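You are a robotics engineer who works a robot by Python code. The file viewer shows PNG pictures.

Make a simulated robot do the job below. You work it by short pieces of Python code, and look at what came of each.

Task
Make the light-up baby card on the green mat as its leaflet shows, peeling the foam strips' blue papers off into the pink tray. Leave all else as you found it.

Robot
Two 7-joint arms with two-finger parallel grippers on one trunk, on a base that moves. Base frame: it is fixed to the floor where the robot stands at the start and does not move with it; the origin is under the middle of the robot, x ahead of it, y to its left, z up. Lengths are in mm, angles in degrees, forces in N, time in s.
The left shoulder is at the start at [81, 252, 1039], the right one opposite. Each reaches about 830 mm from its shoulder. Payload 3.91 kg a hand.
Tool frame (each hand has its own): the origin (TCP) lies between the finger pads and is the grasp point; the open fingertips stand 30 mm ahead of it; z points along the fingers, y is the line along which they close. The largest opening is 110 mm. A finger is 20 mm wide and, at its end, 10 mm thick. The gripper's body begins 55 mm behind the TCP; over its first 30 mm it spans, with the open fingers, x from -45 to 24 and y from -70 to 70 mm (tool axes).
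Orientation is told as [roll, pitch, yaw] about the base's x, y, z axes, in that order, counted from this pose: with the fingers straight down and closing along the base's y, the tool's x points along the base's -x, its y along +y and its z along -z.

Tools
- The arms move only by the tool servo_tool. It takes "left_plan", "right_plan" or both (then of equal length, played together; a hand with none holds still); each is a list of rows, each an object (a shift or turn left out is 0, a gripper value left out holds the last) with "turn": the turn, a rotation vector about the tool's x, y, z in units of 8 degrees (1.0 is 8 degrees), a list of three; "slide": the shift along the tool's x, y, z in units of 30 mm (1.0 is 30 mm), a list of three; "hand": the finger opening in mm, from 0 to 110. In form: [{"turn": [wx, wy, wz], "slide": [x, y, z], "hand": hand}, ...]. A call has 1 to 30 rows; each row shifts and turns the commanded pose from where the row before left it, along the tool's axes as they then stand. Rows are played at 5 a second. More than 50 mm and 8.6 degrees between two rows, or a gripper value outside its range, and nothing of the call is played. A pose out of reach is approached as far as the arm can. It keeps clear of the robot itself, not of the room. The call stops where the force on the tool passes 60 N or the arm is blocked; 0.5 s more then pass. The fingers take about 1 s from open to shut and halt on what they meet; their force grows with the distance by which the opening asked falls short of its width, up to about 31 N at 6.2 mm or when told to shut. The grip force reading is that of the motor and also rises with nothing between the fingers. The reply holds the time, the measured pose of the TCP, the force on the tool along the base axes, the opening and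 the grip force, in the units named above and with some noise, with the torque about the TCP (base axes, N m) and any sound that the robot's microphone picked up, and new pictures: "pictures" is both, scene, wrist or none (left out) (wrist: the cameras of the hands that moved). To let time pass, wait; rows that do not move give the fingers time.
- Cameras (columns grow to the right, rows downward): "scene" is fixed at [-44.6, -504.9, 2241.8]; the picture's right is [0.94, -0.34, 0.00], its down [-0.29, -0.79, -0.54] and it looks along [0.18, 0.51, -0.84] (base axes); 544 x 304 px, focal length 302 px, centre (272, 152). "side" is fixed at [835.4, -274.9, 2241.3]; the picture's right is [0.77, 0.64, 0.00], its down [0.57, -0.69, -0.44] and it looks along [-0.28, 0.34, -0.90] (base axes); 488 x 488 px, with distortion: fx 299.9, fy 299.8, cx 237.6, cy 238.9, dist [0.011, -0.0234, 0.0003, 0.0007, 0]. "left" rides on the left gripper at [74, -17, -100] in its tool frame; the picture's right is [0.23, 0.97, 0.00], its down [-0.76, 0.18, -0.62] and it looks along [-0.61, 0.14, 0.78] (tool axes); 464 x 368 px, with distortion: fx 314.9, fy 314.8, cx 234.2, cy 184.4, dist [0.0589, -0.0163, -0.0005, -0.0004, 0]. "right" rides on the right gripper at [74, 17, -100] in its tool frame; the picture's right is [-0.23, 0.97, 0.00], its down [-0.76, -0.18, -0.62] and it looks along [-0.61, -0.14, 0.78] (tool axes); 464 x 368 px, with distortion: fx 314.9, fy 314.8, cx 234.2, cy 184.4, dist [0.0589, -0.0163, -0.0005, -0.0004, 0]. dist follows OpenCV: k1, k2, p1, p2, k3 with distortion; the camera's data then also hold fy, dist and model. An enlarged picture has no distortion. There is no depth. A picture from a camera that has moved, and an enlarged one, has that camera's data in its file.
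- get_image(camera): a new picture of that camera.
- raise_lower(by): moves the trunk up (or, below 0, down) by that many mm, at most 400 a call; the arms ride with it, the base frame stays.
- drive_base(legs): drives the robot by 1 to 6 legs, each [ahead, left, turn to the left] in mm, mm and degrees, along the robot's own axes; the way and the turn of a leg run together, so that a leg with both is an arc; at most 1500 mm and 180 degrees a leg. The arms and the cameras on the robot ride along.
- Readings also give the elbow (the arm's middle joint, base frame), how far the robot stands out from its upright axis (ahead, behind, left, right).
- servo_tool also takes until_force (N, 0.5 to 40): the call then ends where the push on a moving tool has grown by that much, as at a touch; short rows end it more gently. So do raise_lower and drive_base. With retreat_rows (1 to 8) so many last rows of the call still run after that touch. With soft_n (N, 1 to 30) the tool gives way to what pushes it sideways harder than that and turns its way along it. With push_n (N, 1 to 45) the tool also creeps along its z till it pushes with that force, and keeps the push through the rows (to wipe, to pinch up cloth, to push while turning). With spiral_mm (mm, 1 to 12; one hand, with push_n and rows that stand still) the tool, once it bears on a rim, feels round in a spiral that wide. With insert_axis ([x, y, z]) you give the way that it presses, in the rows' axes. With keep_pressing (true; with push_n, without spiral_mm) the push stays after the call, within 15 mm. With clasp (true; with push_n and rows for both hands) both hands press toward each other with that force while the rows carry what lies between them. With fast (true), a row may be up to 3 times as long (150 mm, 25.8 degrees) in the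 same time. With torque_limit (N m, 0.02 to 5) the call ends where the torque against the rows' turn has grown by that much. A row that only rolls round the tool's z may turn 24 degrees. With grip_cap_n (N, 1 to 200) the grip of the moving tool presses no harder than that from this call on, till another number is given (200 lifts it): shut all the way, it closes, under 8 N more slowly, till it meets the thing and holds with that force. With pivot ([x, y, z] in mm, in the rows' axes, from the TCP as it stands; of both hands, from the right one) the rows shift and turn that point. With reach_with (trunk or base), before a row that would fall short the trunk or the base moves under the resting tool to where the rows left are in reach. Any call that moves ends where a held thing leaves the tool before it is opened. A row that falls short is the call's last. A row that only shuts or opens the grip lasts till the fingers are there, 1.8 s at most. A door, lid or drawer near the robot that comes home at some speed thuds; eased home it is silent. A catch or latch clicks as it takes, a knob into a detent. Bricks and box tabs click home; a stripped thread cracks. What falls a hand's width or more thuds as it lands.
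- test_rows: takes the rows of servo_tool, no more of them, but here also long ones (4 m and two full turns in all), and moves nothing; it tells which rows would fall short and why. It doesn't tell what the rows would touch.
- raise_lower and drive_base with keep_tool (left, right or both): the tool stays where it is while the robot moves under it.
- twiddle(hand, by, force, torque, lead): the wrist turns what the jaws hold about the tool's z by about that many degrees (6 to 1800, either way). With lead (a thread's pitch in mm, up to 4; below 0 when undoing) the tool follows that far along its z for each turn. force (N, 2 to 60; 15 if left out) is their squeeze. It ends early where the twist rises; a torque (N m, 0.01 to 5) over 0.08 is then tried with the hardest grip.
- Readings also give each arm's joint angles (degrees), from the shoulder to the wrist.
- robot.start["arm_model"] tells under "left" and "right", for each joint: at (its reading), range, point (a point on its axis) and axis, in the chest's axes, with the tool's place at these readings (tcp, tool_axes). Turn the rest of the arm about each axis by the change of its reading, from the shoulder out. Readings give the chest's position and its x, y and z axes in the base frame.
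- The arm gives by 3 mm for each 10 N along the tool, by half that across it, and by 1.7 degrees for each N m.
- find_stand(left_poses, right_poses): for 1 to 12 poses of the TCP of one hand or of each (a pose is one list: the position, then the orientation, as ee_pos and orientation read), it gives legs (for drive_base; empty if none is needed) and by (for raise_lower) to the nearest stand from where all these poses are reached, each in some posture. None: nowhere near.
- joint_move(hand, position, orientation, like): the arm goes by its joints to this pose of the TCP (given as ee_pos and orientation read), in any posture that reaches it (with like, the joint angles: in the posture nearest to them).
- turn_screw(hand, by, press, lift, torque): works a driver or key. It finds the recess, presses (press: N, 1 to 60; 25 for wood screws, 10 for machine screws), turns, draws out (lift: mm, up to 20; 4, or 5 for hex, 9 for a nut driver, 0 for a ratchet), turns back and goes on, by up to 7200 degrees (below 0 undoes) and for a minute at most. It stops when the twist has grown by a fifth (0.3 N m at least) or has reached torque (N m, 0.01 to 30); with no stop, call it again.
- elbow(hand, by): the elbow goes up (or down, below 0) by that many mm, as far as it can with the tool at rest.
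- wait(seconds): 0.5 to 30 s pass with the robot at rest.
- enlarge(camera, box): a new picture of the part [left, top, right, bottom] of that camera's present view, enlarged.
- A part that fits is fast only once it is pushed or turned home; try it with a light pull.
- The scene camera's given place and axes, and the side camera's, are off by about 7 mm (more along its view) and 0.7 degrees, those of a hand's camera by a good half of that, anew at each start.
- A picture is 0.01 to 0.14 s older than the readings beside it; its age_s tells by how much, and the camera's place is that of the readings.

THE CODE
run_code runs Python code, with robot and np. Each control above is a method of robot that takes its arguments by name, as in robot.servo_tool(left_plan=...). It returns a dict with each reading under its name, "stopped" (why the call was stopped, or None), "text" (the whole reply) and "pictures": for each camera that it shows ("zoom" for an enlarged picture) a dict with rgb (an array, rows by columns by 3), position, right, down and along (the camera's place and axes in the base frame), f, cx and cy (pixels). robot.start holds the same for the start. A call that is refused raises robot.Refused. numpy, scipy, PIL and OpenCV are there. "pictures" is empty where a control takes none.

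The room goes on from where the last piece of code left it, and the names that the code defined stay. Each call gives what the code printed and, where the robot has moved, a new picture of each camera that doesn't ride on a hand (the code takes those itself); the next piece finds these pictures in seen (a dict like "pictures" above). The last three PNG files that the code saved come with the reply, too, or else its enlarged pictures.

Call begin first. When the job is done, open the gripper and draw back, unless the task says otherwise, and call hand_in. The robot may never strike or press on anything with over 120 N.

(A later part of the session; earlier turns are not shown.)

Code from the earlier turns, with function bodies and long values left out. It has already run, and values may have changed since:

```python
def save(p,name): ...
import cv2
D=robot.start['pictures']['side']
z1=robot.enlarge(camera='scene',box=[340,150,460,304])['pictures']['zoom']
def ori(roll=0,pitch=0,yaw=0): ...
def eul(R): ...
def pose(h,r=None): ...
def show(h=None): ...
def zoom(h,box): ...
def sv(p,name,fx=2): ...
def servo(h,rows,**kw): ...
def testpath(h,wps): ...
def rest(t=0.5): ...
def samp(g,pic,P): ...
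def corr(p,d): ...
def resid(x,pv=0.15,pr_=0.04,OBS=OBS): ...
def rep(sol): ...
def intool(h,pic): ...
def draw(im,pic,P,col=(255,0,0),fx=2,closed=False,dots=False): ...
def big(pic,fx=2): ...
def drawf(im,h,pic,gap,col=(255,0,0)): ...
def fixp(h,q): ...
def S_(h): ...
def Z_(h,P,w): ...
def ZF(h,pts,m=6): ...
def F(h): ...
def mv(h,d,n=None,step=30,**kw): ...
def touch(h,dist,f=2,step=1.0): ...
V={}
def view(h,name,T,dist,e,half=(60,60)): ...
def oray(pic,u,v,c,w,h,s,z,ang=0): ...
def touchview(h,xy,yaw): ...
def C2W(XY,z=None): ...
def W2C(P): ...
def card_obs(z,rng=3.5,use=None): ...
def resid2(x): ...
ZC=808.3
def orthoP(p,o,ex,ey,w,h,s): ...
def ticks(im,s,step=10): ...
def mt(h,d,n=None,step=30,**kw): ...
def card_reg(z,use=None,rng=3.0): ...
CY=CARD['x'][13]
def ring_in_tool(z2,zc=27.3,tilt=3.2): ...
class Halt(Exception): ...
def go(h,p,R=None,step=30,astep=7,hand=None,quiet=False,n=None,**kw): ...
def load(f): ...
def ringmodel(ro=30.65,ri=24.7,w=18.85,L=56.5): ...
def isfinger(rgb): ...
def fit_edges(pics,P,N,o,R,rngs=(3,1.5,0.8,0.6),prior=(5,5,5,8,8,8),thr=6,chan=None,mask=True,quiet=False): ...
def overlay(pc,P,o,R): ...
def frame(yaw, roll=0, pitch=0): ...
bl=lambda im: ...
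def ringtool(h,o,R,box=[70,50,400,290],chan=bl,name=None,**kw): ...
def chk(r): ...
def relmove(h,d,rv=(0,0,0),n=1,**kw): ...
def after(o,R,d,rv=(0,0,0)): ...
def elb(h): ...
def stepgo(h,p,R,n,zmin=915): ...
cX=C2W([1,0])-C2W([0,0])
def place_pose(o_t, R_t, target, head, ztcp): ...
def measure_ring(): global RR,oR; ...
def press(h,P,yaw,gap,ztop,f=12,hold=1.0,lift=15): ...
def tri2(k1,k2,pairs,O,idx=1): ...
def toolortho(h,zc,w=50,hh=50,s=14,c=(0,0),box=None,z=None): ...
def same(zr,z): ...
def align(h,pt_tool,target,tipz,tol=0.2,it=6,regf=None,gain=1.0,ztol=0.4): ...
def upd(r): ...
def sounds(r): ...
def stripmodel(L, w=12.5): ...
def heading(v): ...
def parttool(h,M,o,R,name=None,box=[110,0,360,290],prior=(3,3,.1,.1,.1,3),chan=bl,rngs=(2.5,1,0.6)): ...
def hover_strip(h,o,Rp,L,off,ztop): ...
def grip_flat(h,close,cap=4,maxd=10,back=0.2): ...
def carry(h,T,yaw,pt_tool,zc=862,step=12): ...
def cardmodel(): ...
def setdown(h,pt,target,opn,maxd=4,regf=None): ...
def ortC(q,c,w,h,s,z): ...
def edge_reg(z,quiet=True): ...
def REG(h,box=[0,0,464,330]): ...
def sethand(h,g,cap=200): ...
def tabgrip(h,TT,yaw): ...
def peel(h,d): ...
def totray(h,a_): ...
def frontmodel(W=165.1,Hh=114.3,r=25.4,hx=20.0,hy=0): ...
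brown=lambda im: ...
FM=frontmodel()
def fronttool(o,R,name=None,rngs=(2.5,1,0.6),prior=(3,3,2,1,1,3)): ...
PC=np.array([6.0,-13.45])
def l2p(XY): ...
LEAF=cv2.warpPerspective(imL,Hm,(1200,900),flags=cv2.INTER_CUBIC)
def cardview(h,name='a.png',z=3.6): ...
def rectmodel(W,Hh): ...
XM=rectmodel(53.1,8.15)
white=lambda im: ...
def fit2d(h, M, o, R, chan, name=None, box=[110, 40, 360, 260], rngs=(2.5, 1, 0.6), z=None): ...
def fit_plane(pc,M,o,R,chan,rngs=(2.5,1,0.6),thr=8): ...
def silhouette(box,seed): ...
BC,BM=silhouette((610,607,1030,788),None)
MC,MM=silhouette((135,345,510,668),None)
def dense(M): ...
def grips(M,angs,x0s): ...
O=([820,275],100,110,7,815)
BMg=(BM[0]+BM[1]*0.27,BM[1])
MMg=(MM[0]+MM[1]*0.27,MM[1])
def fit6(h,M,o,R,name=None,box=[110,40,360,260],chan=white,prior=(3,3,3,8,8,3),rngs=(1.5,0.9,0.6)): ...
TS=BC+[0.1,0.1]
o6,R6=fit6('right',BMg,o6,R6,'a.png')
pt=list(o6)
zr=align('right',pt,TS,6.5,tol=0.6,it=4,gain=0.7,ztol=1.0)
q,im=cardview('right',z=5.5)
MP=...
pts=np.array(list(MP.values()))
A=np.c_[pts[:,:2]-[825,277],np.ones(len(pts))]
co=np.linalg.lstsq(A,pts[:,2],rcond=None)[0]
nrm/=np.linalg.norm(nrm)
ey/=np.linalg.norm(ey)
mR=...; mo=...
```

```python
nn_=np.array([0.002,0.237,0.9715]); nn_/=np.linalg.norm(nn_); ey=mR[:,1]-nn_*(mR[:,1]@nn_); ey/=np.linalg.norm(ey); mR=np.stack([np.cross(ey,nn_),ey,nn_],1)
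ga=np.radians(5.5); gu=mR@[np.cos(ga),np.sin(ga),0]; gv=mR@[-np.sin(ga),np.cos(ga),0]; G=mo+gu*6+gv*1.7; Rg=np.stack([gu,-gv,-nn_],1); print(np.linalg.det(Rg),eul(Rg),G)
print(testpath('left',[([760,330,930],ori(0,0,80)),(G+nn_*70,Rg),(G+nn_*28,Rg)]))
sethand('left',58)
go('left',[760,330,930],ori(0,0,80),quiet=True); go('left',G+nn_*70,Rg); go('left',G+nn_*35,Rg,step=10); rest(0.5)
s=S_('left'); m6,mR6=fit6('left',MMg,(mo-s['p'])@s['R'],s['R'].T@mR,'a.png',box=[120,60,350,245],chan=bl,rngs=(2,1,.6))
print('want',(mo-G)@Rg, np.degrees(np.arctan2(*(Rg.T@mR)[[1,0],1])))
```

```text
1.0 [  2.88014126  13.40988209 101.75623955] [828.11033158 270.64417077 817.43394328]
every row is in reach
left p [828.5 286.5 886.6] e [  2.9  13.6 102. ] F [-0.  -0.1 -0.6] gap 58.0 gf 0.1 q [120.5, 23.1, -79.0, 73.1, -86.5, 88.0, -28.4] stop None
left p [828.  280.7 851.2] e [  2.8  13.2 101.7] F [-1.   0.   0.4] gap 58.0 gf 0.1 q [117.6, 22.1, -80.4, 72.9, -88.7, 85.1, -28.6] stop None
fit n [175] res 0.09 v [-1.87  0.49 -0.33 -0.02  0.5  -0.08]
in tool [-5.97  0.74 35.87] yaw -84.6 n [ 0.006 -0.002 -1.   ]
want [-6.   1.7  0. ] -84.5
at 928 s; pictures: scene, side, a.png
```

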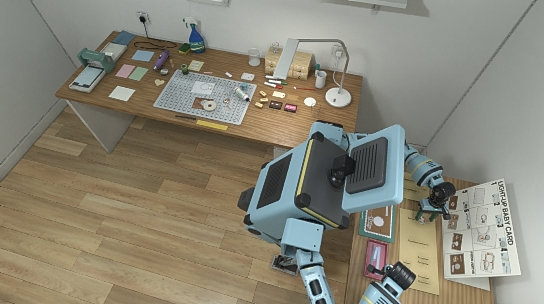

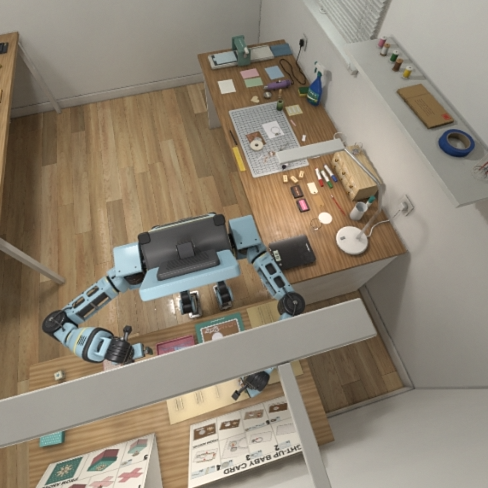

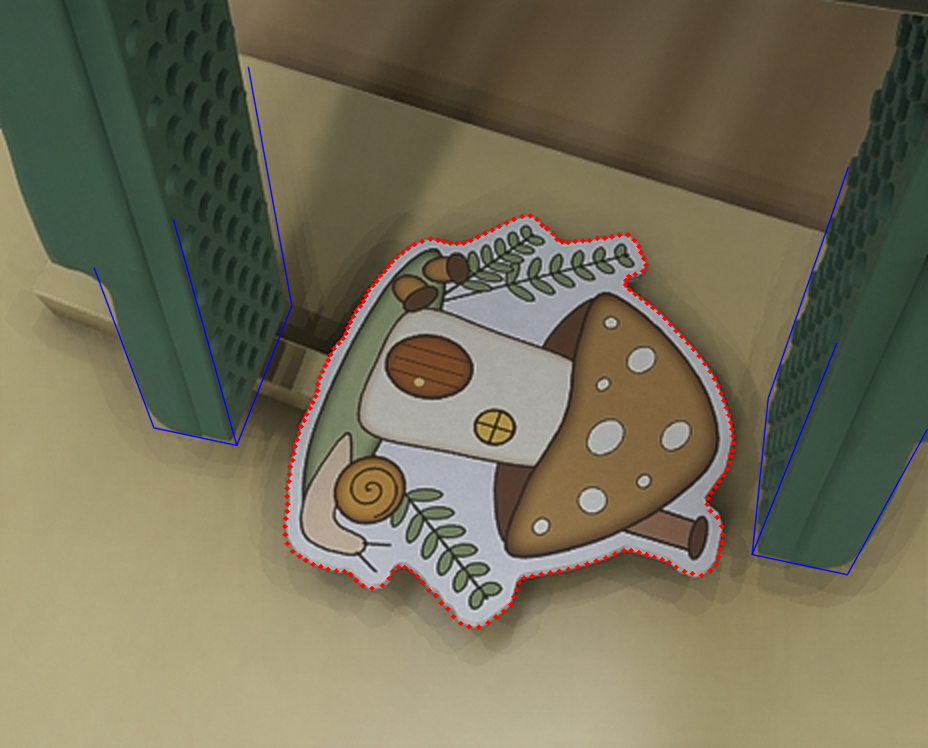

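```python
servo('left',[{'hand':57,'slide':[0,-0.9/30,0]}],grip_cap_n=3)
p0,R_=pose('left'); r=mt('left',[0,0,11],n=22,until_force=1.5); print(r['stopped']); rest(0.5); show('left')
m6=m6-(pose('left')[0]-p0)@R_+[0,0.9,0]
mb=dict(box=[120,60,350,245],chan=bl)
m6,mR6=fit6('left',MMg,m6,mR6,rngs=(2,1,.6),**mb)
servo('left',[{'hand':48.5},{'hand':48.5}],grip_cap_n=3); rest(0.8); show('left')
m6,mR6=fit6('left',MMg,m6,mR6,rngs=(2,1,.6),**mb)
chk(mv('left',[0,0,5],n=4)); rest(1.5); show('left')
m6,mR6=fit6('left',MMg,m6,mR6,'a.png',**mb)
```

```text
stopped in row 17 (left hand): the force on the tool changed by as much as was asked; the commanded pose now lies on the row's line, as far along as the tool got
left p [827.8 277.1 845. ] e [  2.8  13.2 101.7] F [-0.  -0.5  0.6] gap 58.0 gf 0.0 q [117.0, 21.7, -80.7, 72.4, -89.1, 84.5, -28.9] stop None
fit n [161] res 0.077 v [-0.51 -1.15  0.19 -0.06  0.14 -0.  ]
in tool [-6.48  1.82 28.98] yaw -84.6 n [ 0.008 -0.002 -1.   ]
left p [827.8 277.1 845. ] e [  2.9  13.2 101.5] F [0.  0.1 0.2] gap 50.4 gf 4.8 q [117.0, 21.7, -80.6, 72.4, -89.1, 84.5, -28.9] stop None
fit n [140] res 0.075 v [ 1.72  0.78  0.17  0.13  0.48 -2.46]
in tool [-4.69  1.2  28.82] yaw -82.14 n [ 0.016  0.001 -1.   ]
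left p [828.5 278.1 848.8] e [  2.9  13.2 101.5] F [ 0.5 -0.2 -0.3] gap 50.4 gf 4.6 q [117.4, 21.8, -80.5, 72.5, -88.9, 84.9, -28.8] stop None
fit n [142] res 0.06 v [ 0.05 -0.    0.03  0.03  0.   -0.02]
in tool [-4.64  1.21 28.79] yaw -82.12 n [ 0.016  0.001 -1.   ]
at 937 s; pictures: scene, side, a.png
```

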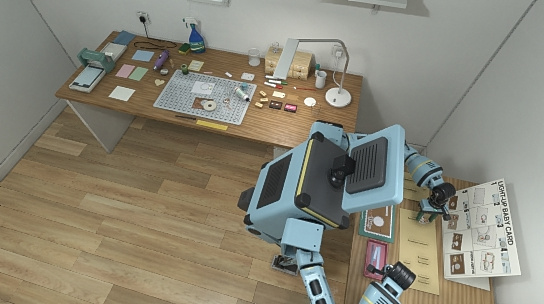

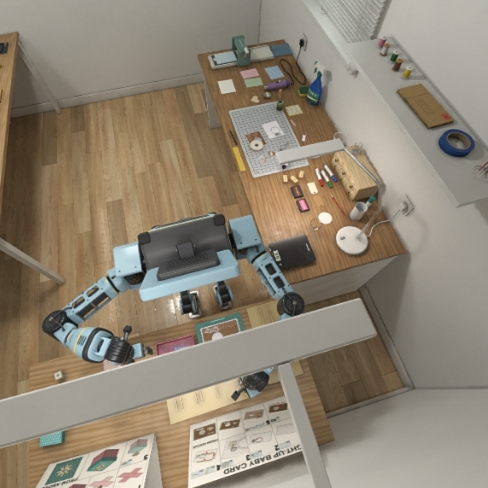

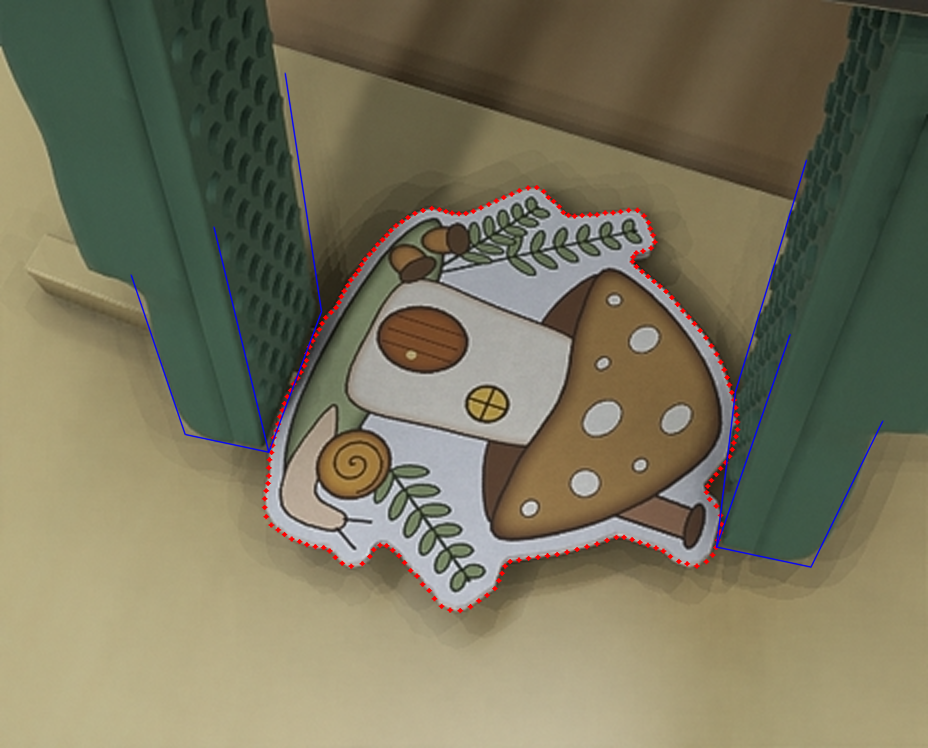

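```python
chk(mv('left',[0,0,7],n=3)); psi=CY+360-262.12
go('left',[800,277,855],ori(0,0,psi),step=8,astep=3,quiet=True)
m6,mR6=fit6('left',MMg,m6,mR6,**mb); pt=list(m6); TS=MC+[0.1,0.1]
p,R=carry('left',C2W(TS),psi,pt,zc=853,step=10); rest(0.5)
m7,mR7=fit6('left',MMg,m6,mR6,'a.png',box=mb['box'],chan=white)
zr=align('left',pt,TS,9,tol=0.8,it=3,gain=0.8,ztol=1.5); print('yaw err',heading(zr['R']@mR6[:,1])-CY)
```

```text
fit n [146] res 0.054 v [ 0.    0.    0.05 -0.2  -0.17  0.11]
in tool [-4.63  1.21 28.74] yaw -82.24 n [ 0.014 -0.002 -1.   ]
fit n [124] res 0.052 v [ 0.    0.05 -0.03 -0.05 -0.19  0.04]
in tool [-4.62  1.16 28.77] yaw -82.28 n [ 0.011 -0.004 -1.   ]
ereg n 211 nx 95 d [ 0.01 -0.67  0.48] [ 0.14 -0.01 -0.09 -0.03] res 0.073
  err [0.56 0.29] tipz 13.0 e [ 0.01  0.17 97.62] F [ 0.2  0.1 -0.5] gap 50.4
ereg n 213 nx 97 d [ 0.57 -0.84  0.22] [ 0.15 -0.01 -0.11  0.04] res 0.076
  err [-0.38 -0.01] tipz 9.15 e [-0.01  0.15 97.61] F [ 0.7 -0.7  0.3] gap 50.4
yaw err 0.21673106686948312
at 945 s; pictures: scene, side, a.png
```

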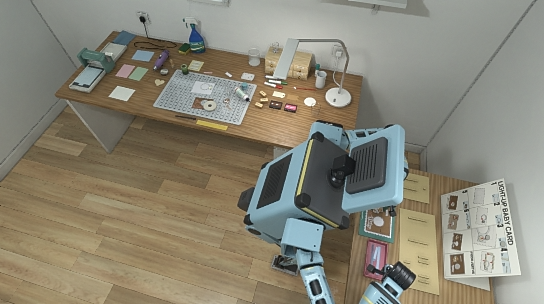

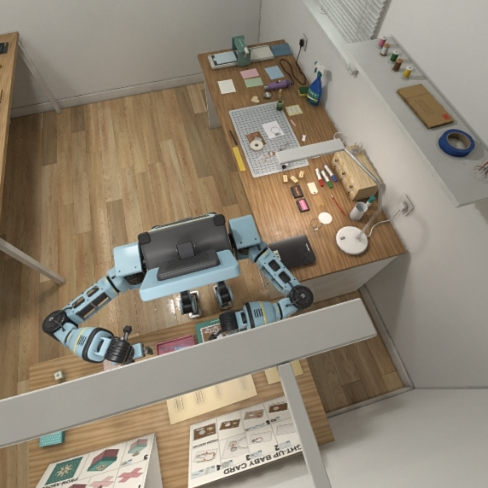

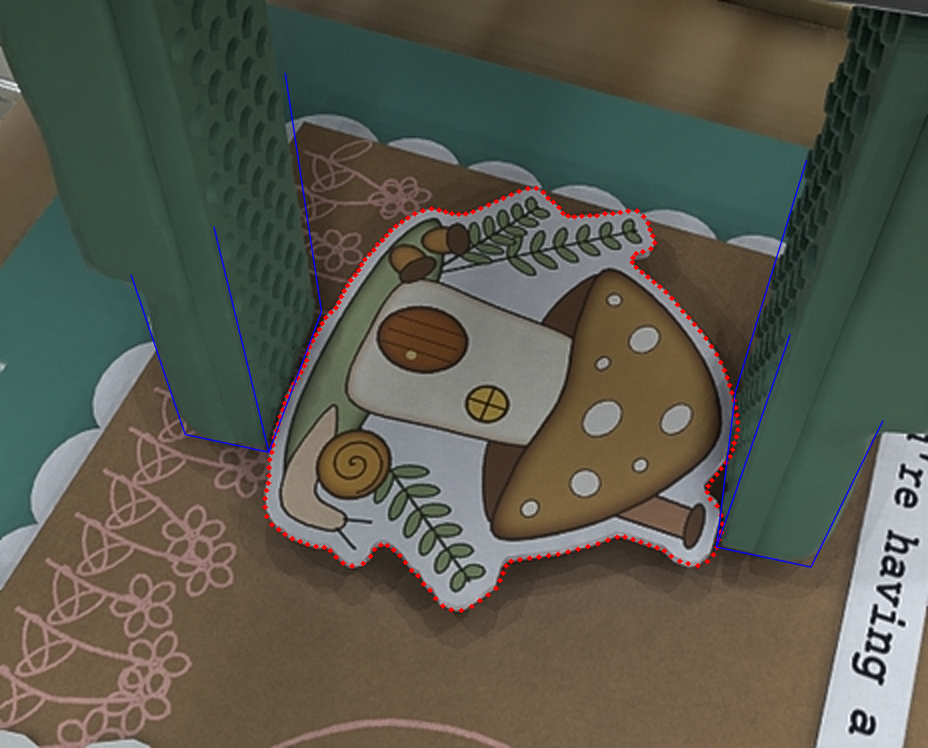

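```python
zr=align('left',pt,TS,6.8,tol=0.6,it=4,gain=0.7,ztol=1.0)
setdown('left',pt,TS,55,maxd=6)
sethand('left',2)
for d in([0,0],[-14,-8],[12,-8],[0,13]): press('left',C2W(TS+d),90+CY,2,ZC+6.5,f=17,lift=8)
press('left',C2W(PC+[-45.1,36.3]),90+CY,2,ZC+5.5,f=19,lift=8)
mv('left',[0,0,20]); sethand('left',110)
go('left',C2W([6,-13])+[-40,-8,140],ori(0,0,0)); rest(0.5)
q,im=cardview('left',z=5.8); save(cv2.addWeighted(im,.6,LEAF,.4,0),'a.png'); save(im,'b.png')
for nm,M_,c_,z_ in(('baby',BMg,BC,5.3),('mush',MMg,MC,5.6),('text',XM,PC+[-45.2,36.2],5.2)):
    o_,R_=fit_plane(q,M_,C2W(c_,ZC+z_),frame(CY),white); print(nm,(W2C(o_)-c_).round(2),(heading(R_[:,1])-CY).round(2))
o_,R_=fit_plane(q,FM,C2W(PC,ZC+3.8),frame(CY),brown); print('front',(W2C(o_)-PC).round(2),(heading(R_[:,1])-CY).round(2))
```

```text
ereg n 213 nx 97 d [ 0.56 -0.84  0.16] [ 0.14 -0.02 -0.12  0.01] res 0.071
  err [-0.4   0.03] tipz 9.14 e [-0.02  0.14 97.62] F [-0.6 -0.2 -0.5] gap 50.4
ereg n 212 nx 95 d [ 0.04 -0.2   0.47] [ 0.07 -0.01 -0.04 -0.03] res 0.064
  err [0.62 0.24] tipz 7.03 e [-0.06  0.14 97.61] F [-0.8  0.4 -0.1] gap 50.4
ereg n 211 nx 95 d [ 0.44 -0.33  0.58] [ 0.11 -0.02 -0.02 -0.01] res 0.076
  err [-0.34  0.01] tipz 7.04 e [ 0.03  0.12 97.61] F [-0.1  0.2  0.5] gap 50.4
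ereg n 212 nx 95 d [ 0.27 -0.39  0.51] [ 0.1  -0.02 -0.01 -0.02] res 0.063
down err [-0.25  0.  ] tipz 4.51 True
press at [-39.5 -25.8] touch z 6.2 tip z 6.0 F [-1.8  1.5 11.6] []
press at [-52.4 -33. ] touch z 4.2 tip z 4.0 F [-0.1  1.7 11.6] []
press at [-28.8 -34.1] touch z 5.9 tip z 5.7 F [-0.6  1.  11.4] []
press at [-37.6 -12.9] touch z 5.5 tip z 5.2 F [-2.1  1.3 11.3] []
press at [-37.9  22.1] touch z 4.2 tip z 3.9 F [-0.1  1.2 11.8] []
left p [579.5 223.9 949.1] e [ 0.1  0.1 -0. ] F [-0.9 -0.3 -0.1] gap 110.2 gf 0.1 q [132.0, 19.8, -78.7, 119.4, -76.2, 98.4, -78.6] stop None
ereg n 491 nx 236 d [-0.21 -0.54 -0.59] [ 0.05  0.08  0.04 -0.02] res 0.101
plane fit n 182 res 0.072 grow 0.07
baby [0.39 0.1 ] -0.15
plane fit n 193 res 0.059 grow -0.02
mush [-0.56  0.36] -0.06
plane fit n 92 res 0.037 grow 0.06
text [-0.25  0.21] -0.14
plane fit n 278 res 0.089 grow -0.1
front [-0.26  0.39] -0.15
at 991 s; pictures: scene, side, a.png, b.png
```

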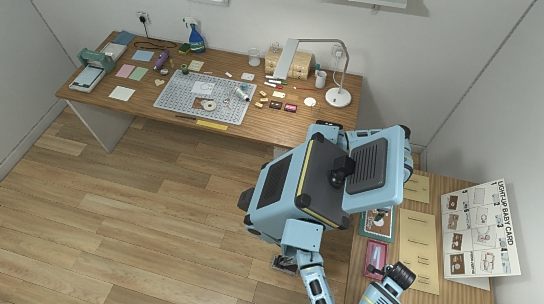

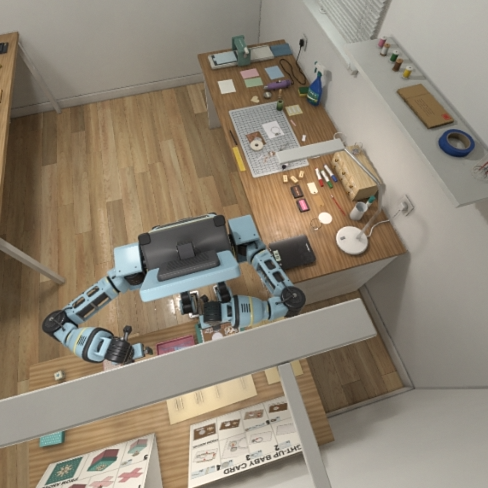

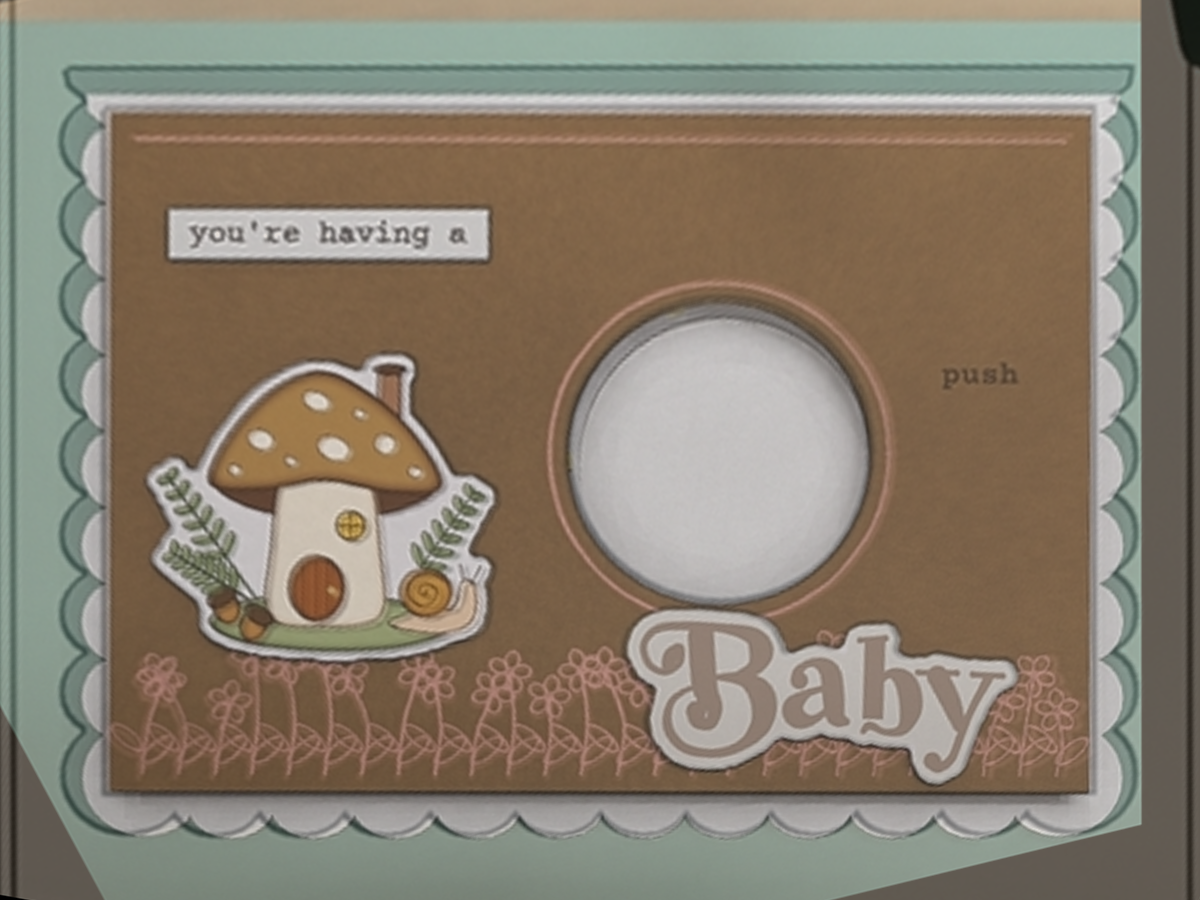

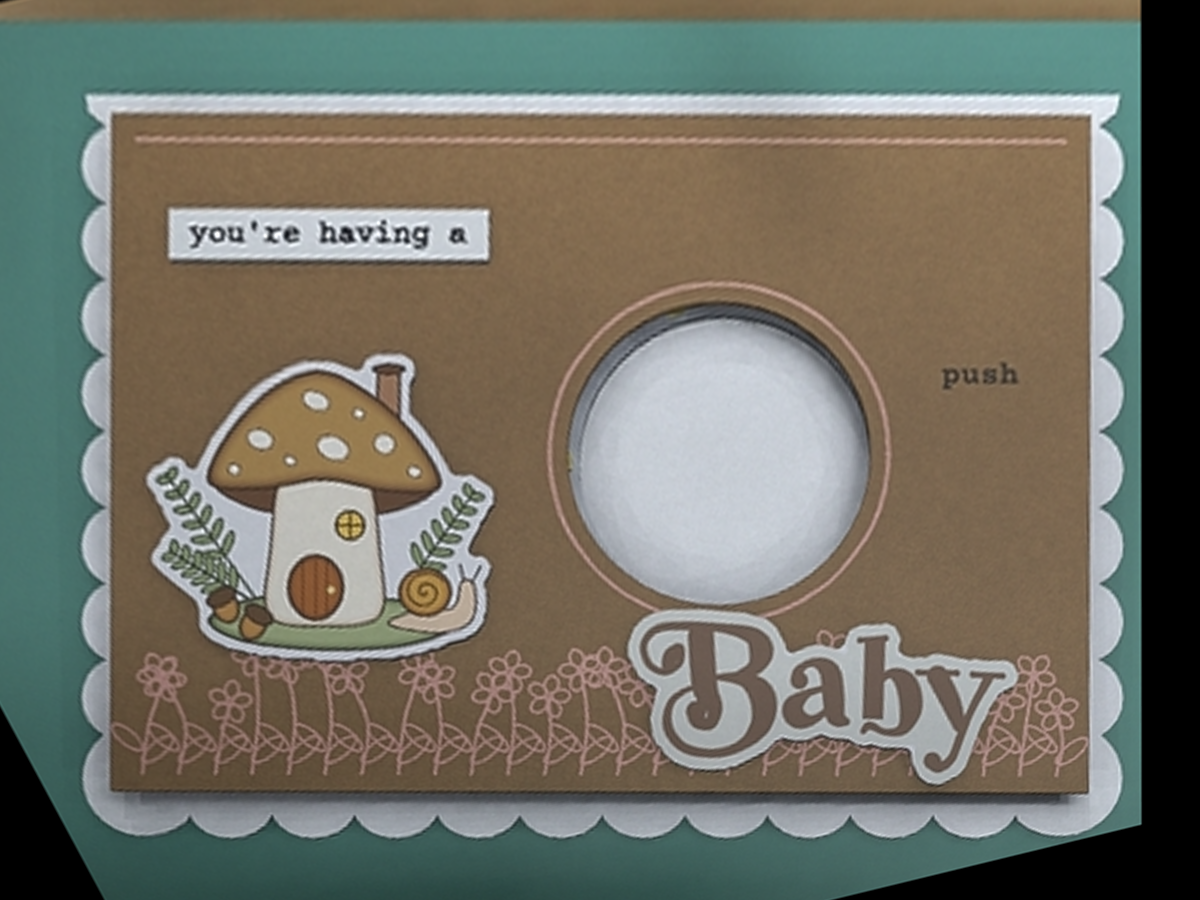

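```python
sethand('left',2)
def rub(h,XY,ztop):
    P=C2W(XY); R=ori(0,0,CY)
    go(h,[P[0],P[1],ztop+45],R,quiet=True); go(h,[P[0],P[1],ztop+33],R,step=12,quiet=True)
    r=mv(h,[0,0,-8],n=10,until_force=2); mv(h,[0,0,-1.0]); rest(0.5); f0=F(h); p0=pose(h)[0]
    mv(h,cX*2.0,n=4); rest(0.5); print('rub',f0.round(1),F(h).round(1),(pose(h)[0]-p0).round(1)); mv(h,[0,0,14],n=3)
rub('left',MC,ZC+6); rub('left',PC+[-45.2,36.2],ZC+5.3); rub('left',BC,ZC+5.6)
mv('left',[0,0,20]); sethand('left',110)
go('left',C2W([6,-13])+[-40,-8,140],ori(0,0,0)); rest(0.5)
q,im=cardview('left',z=5.8)
for nm,M_,c_,z_ in(('baby',BMg,BC,5.3),('mush',MMg,MC,5.6),('text',XM,PC+[-45.2,36.2],5.2)):
    o_,R_=fit_plane(q,M_,C2W(c_,ZC+z_),frame(CY),white); print(nm,(W2C(o_)-c_).round(2),(heading(R_[:,1])-CY).round(2))
o_,R_=fit_plane(q,FM,C2W(PC,ZC+3.8),frame(CY),brown); print('front',(W2C(o_)-PC).round(2),(heading(R_[:,1])-CY).round(2))
sv(q,'a.png')
```

```text
rub [-0.3 -0.2  2.7] [-0.8  2.5  2.9] [-0.9 -2.4 -0.6]
rub [2.2 0.4 3. ] [-0.2  1.7  2.7] [ 0.1 -0.3 -0.1]
rub [ 0.1 -1.   3.1] [-0.6  2.1  3.9] [ 0.1 -0.5  0. ]
left p [578.6 225.1 948.2] e [-0.3 -0.1 -0. ] F [0.4 0.4 0.5] gap 109.8 gf 0.0 q [129.9, 20.0, -77.4, 120.0, -77.7, 99.4, -78.2] stop None
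ereg n 486 nx 236 d [-0.3  -0.09 -0.4 ] [0.02 0.04 0.02 0.01] res 0.093
plane fit n 182 res 0.071 grow 0.07
baby [0.5  0.07] -0.01
plane fit n 194 res 0.067 grow -0.02
mush [-0.54  0.17] 0.06
plane fit n 92 res 0.031 grow 0.07
text [-0.36  0.04] -0.04
plane fit n 281 res 0.07 grow -0.09
front [-0.26  0.31] -0.05
at 1017 s; pictures: scene, side, a.png
```

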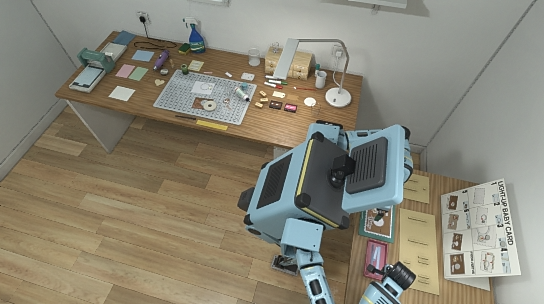

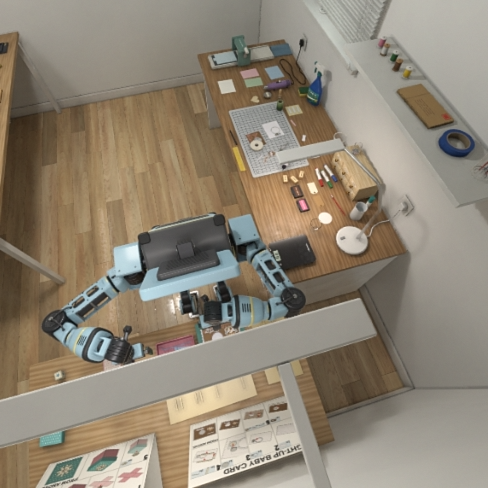

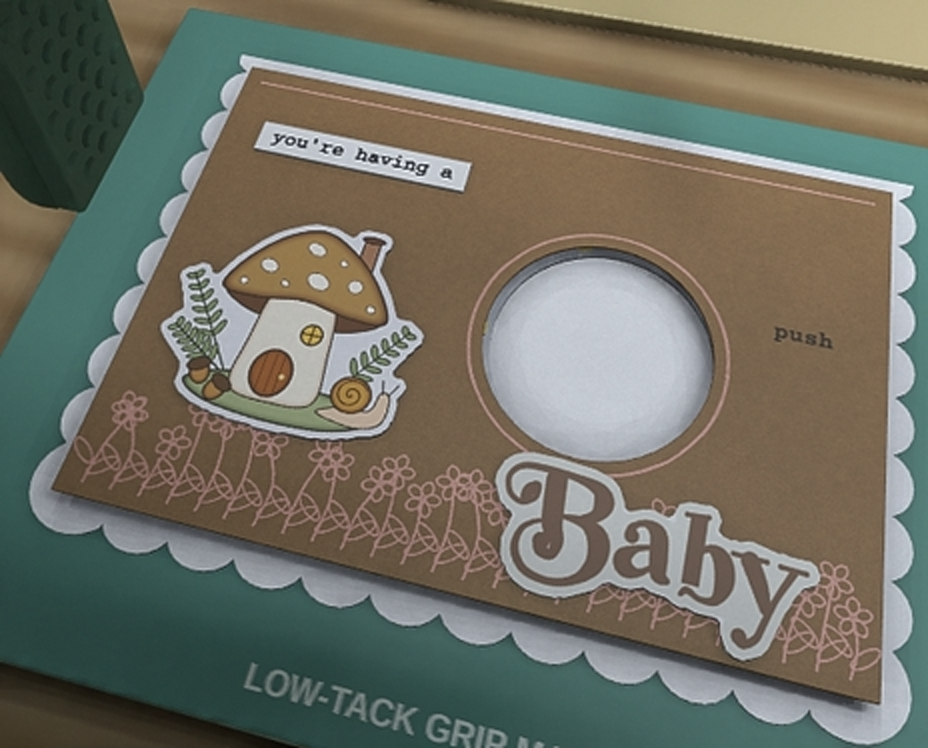

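```python
sethand('left',2); P=C2W([70,0])
go('left',[P[0],P[1],ZC+55],ori(0,0,CY),quiet=True); go('left',[P[0],P[1],ZC+38],ori(0,0,CY),step=10,quiet=True); rest(0.5)
a=zoom('left',[200,60,420,235])
mv('left',[0,0,-8],n=10,until_force=2); mv('left',[0,0,-2.2],n=2); rest(0.6); show('left'); b=zoom('left',[200,60,420,235])
mv('left',[0,0,16],n=3); rest(0.5); c=zoom('left',[200,60,420,235])
save(np.hstack([big(i,1.2) for i in(a,b,c)]),'a.png')
```

```text
left p [631.7 167.9 842.1] e [ 0.1  0.2 -0.4] F [-1.1  0.7  4.7] gap 0.1 gf 24.5 q [121.3, 11.2, -88.6, 104.8, -91.8, 91.6, -86.7] stop None
at 1026 s; pictures: scene, side, a.png
```

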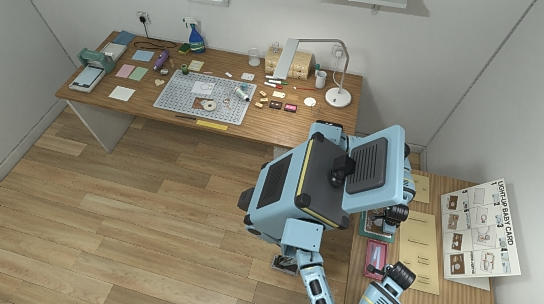

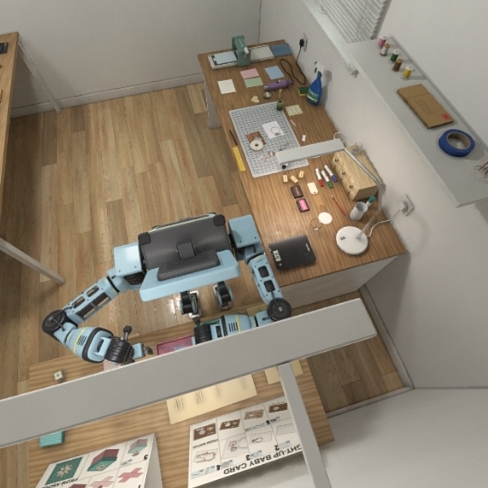

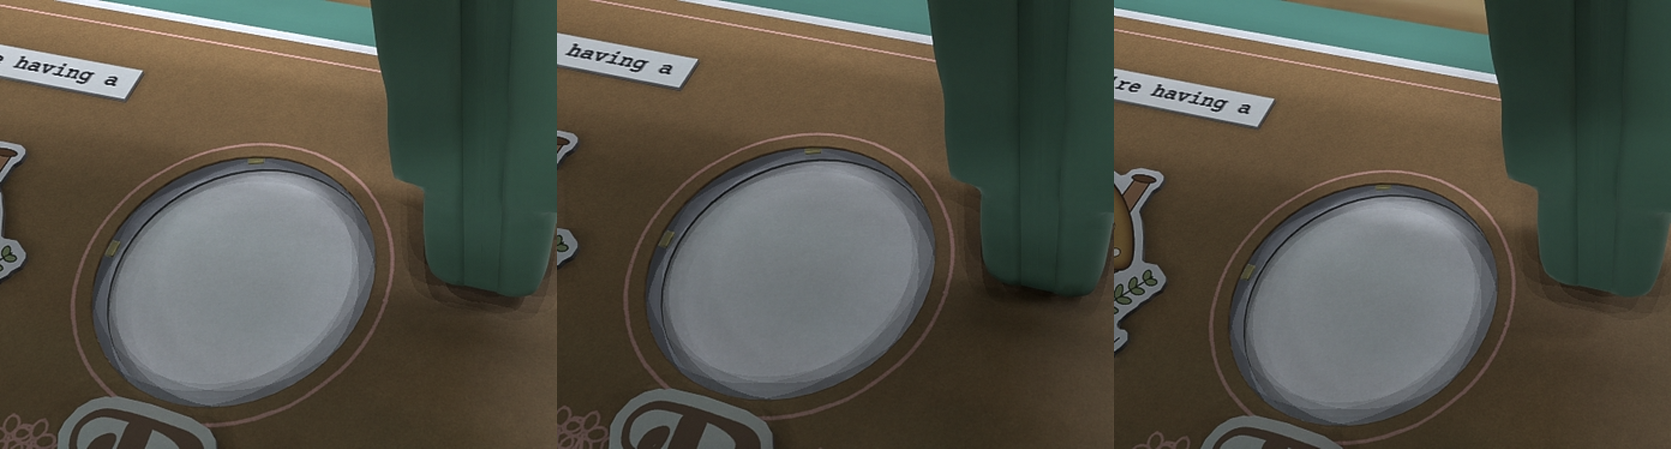

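```python
mv('left',[0,0,30]); sethand('left',110)
go('left',C2W([6,-13])+[-40,-8,140],ori(0,0,0)); rest(0.5)
q,im=cardview('left',z=5.8); o_,R_=fit_plane(q,FM,C2W(PC,ZC+3.8),frame(CY),brown); print('front',(W2C(o_)-PC).round(2))
go('left',[570,450,985],ori(0,0,0))
go('right',[585,20,950],ori(0,0,0)); rest(0.5); t=ZF('right',[[616+i*50,21+j*90,825] for i in(-1,1) for j in(-1,1)],2)
save(np.hstack([big(q,1.6)[:580],big(t,1.6)[:580]]),'a.png')
go('right',[560,-40,985],ori(0,0,0))
r=upd(robot.drive_base(legs=[[-150,0,0]])); print(r['stopped']); show()
D2=robot.get_image(camera='side')['pictures']['side']; S2=robot.get_image(camera='scene')['pictures']['scene']
save(cv2.resize(np.hstack([D['rgb'][280:488,0:340],D2['rgb'][280:488,0:340]]),None,fx=2.5,fy=2.5,interpolation=cv2.INTER_CUBIC),'b.png')
p=robot.enlarge(camera='scene',box=[340,150,460,304])['pictures']['zoom']; save(cv2.resize(np.hstack([z1['rgb'][:,130:530],p['rgb'][:,130:530]]),None,fx=2,fy=2),'c.png')
```

```text
left p [581.2 225.9 948.8] e [-0.2 -0.  -0.3] F [-0.5 -1.1  0.5] gap 109.8 gf 0.0 q [129.8, 19.9, -77.3, 119.4, -77.6, 99.8, -79.1] stop None
ereg n 481 nx 234 d [ 0.72 -0.6  -0.43] [-0.02 -0.    0.    0.02] res 0.083
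plane fit n 278 res 0.087 grow -0.1
front [-0.3   0.35]
left p [568.4 448.7 983.8] e [-0.3 -0.1 -0. ] F [-0.5  0.3 -0.2] gap 109.8 gf 0.0 q [130.7, 62.5, -69.4, 133.7, -68.1, 106.4, -104.9] stop None
right p [585.2  19.5 949.7] e [ 0.  -0.1  0.1] F [-0.1 -0.4  0.2] gap 109.8 gf 0.1 q [127.4, 44.8, -73.7, 130.6, -75.3, 102.5, -92.4] stop None
right p [560.3 -38.5 984.1] e [ 0.1 -0.1  0.1] F [-0.   0.6 -0.4] gap 109.8 gf 0.0 q [132.4, 56.7, -70.5, 134.7, -67.0, 105.0, -98.2] stop None
None
left p [419.  447.7 984.6] e [-0.3  0.   0.1] F [-0.1  0.5  0.7] gap 109.8 gf 0.0 q [131.2, 62.4, -69.8, 133.6, -67.9, 106.3, -104.7] stop None
right p [411.8 -38.9 985.9] e [ 0.1 -0.1  0.1] F [-0.5 -0.5 -0.1] gap 109.8 gf 0.0 q [132.4, 56.6, -70.5, 134.6, -67.0, 105.1, -98.2] stop None
at 1036 s; pictures: scene, side, a.png, b.png, c.png
```

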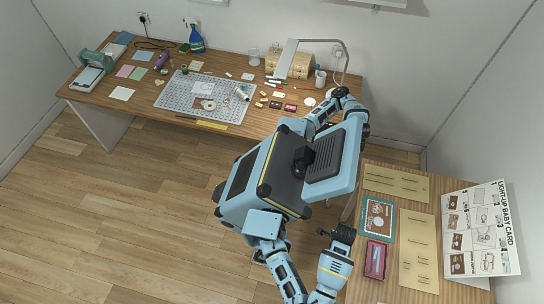

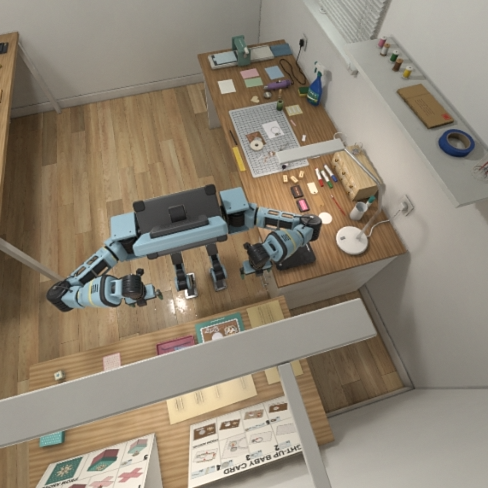

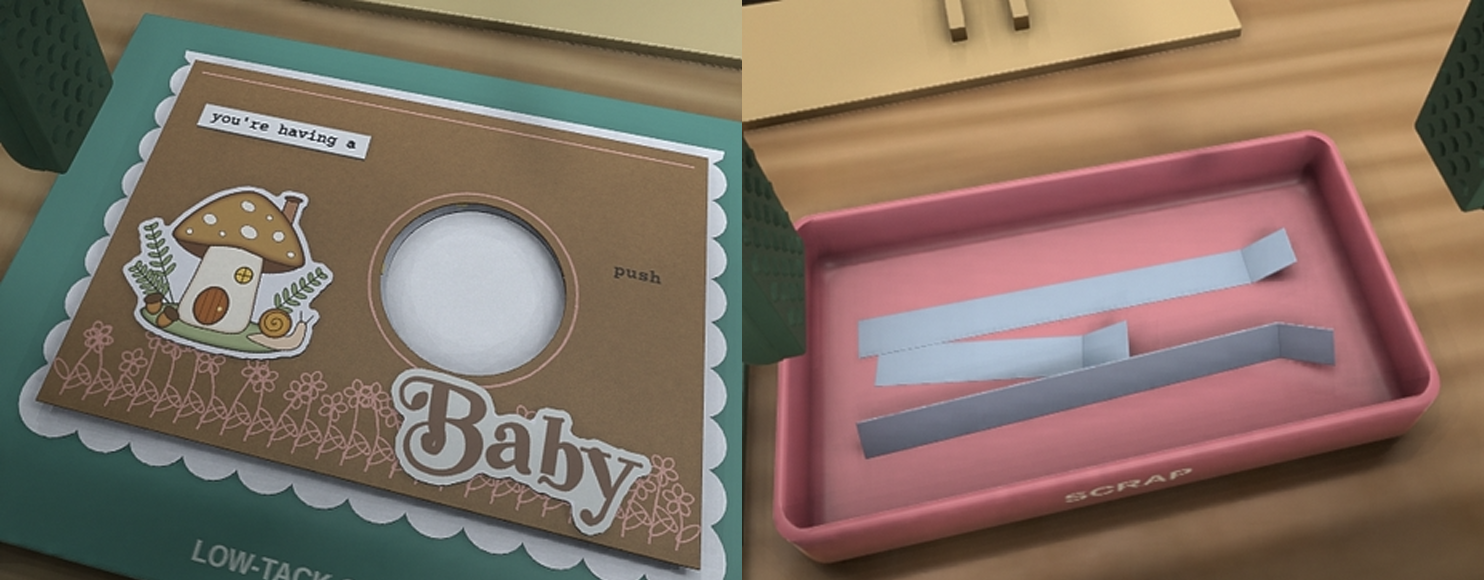

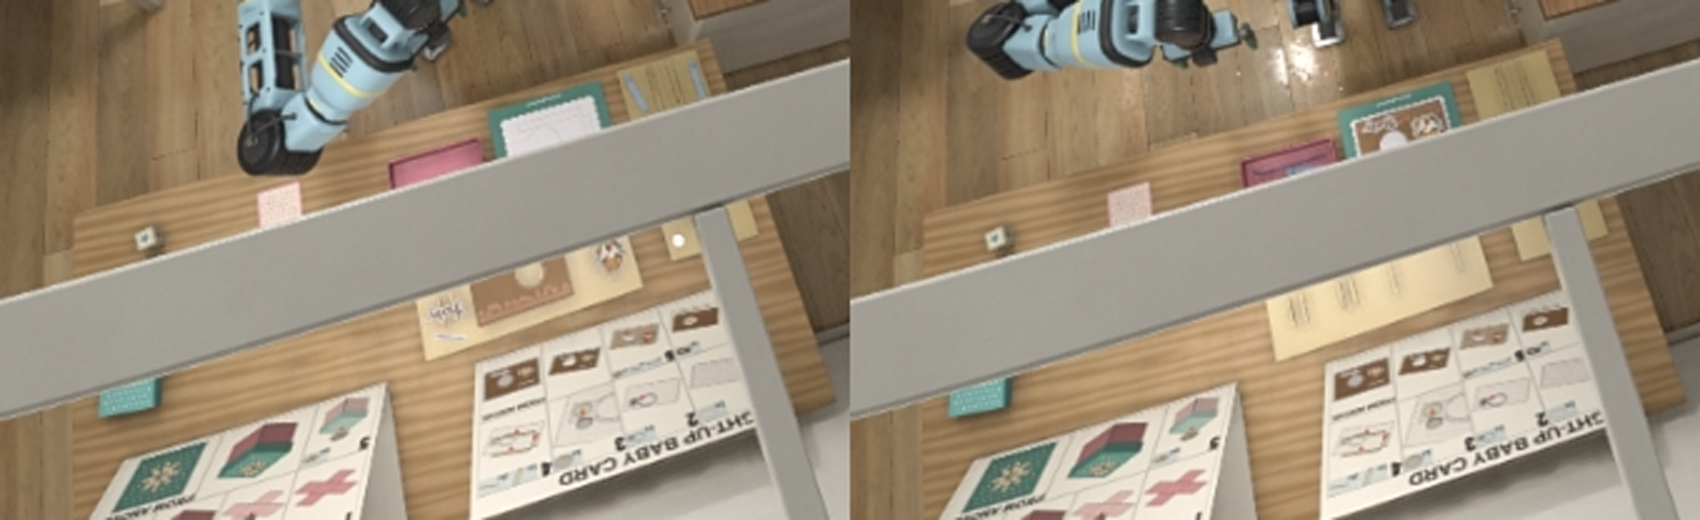

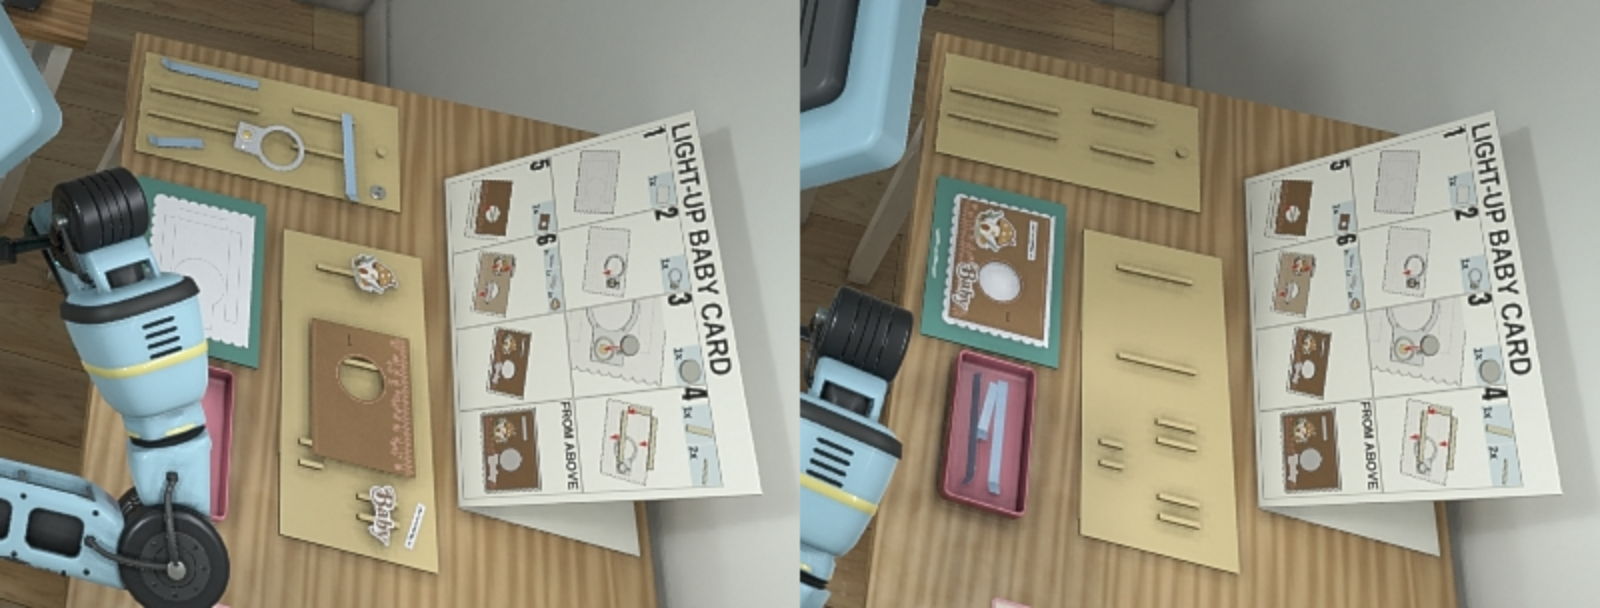

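Request:
hand_in()

```text
Handed in.
```

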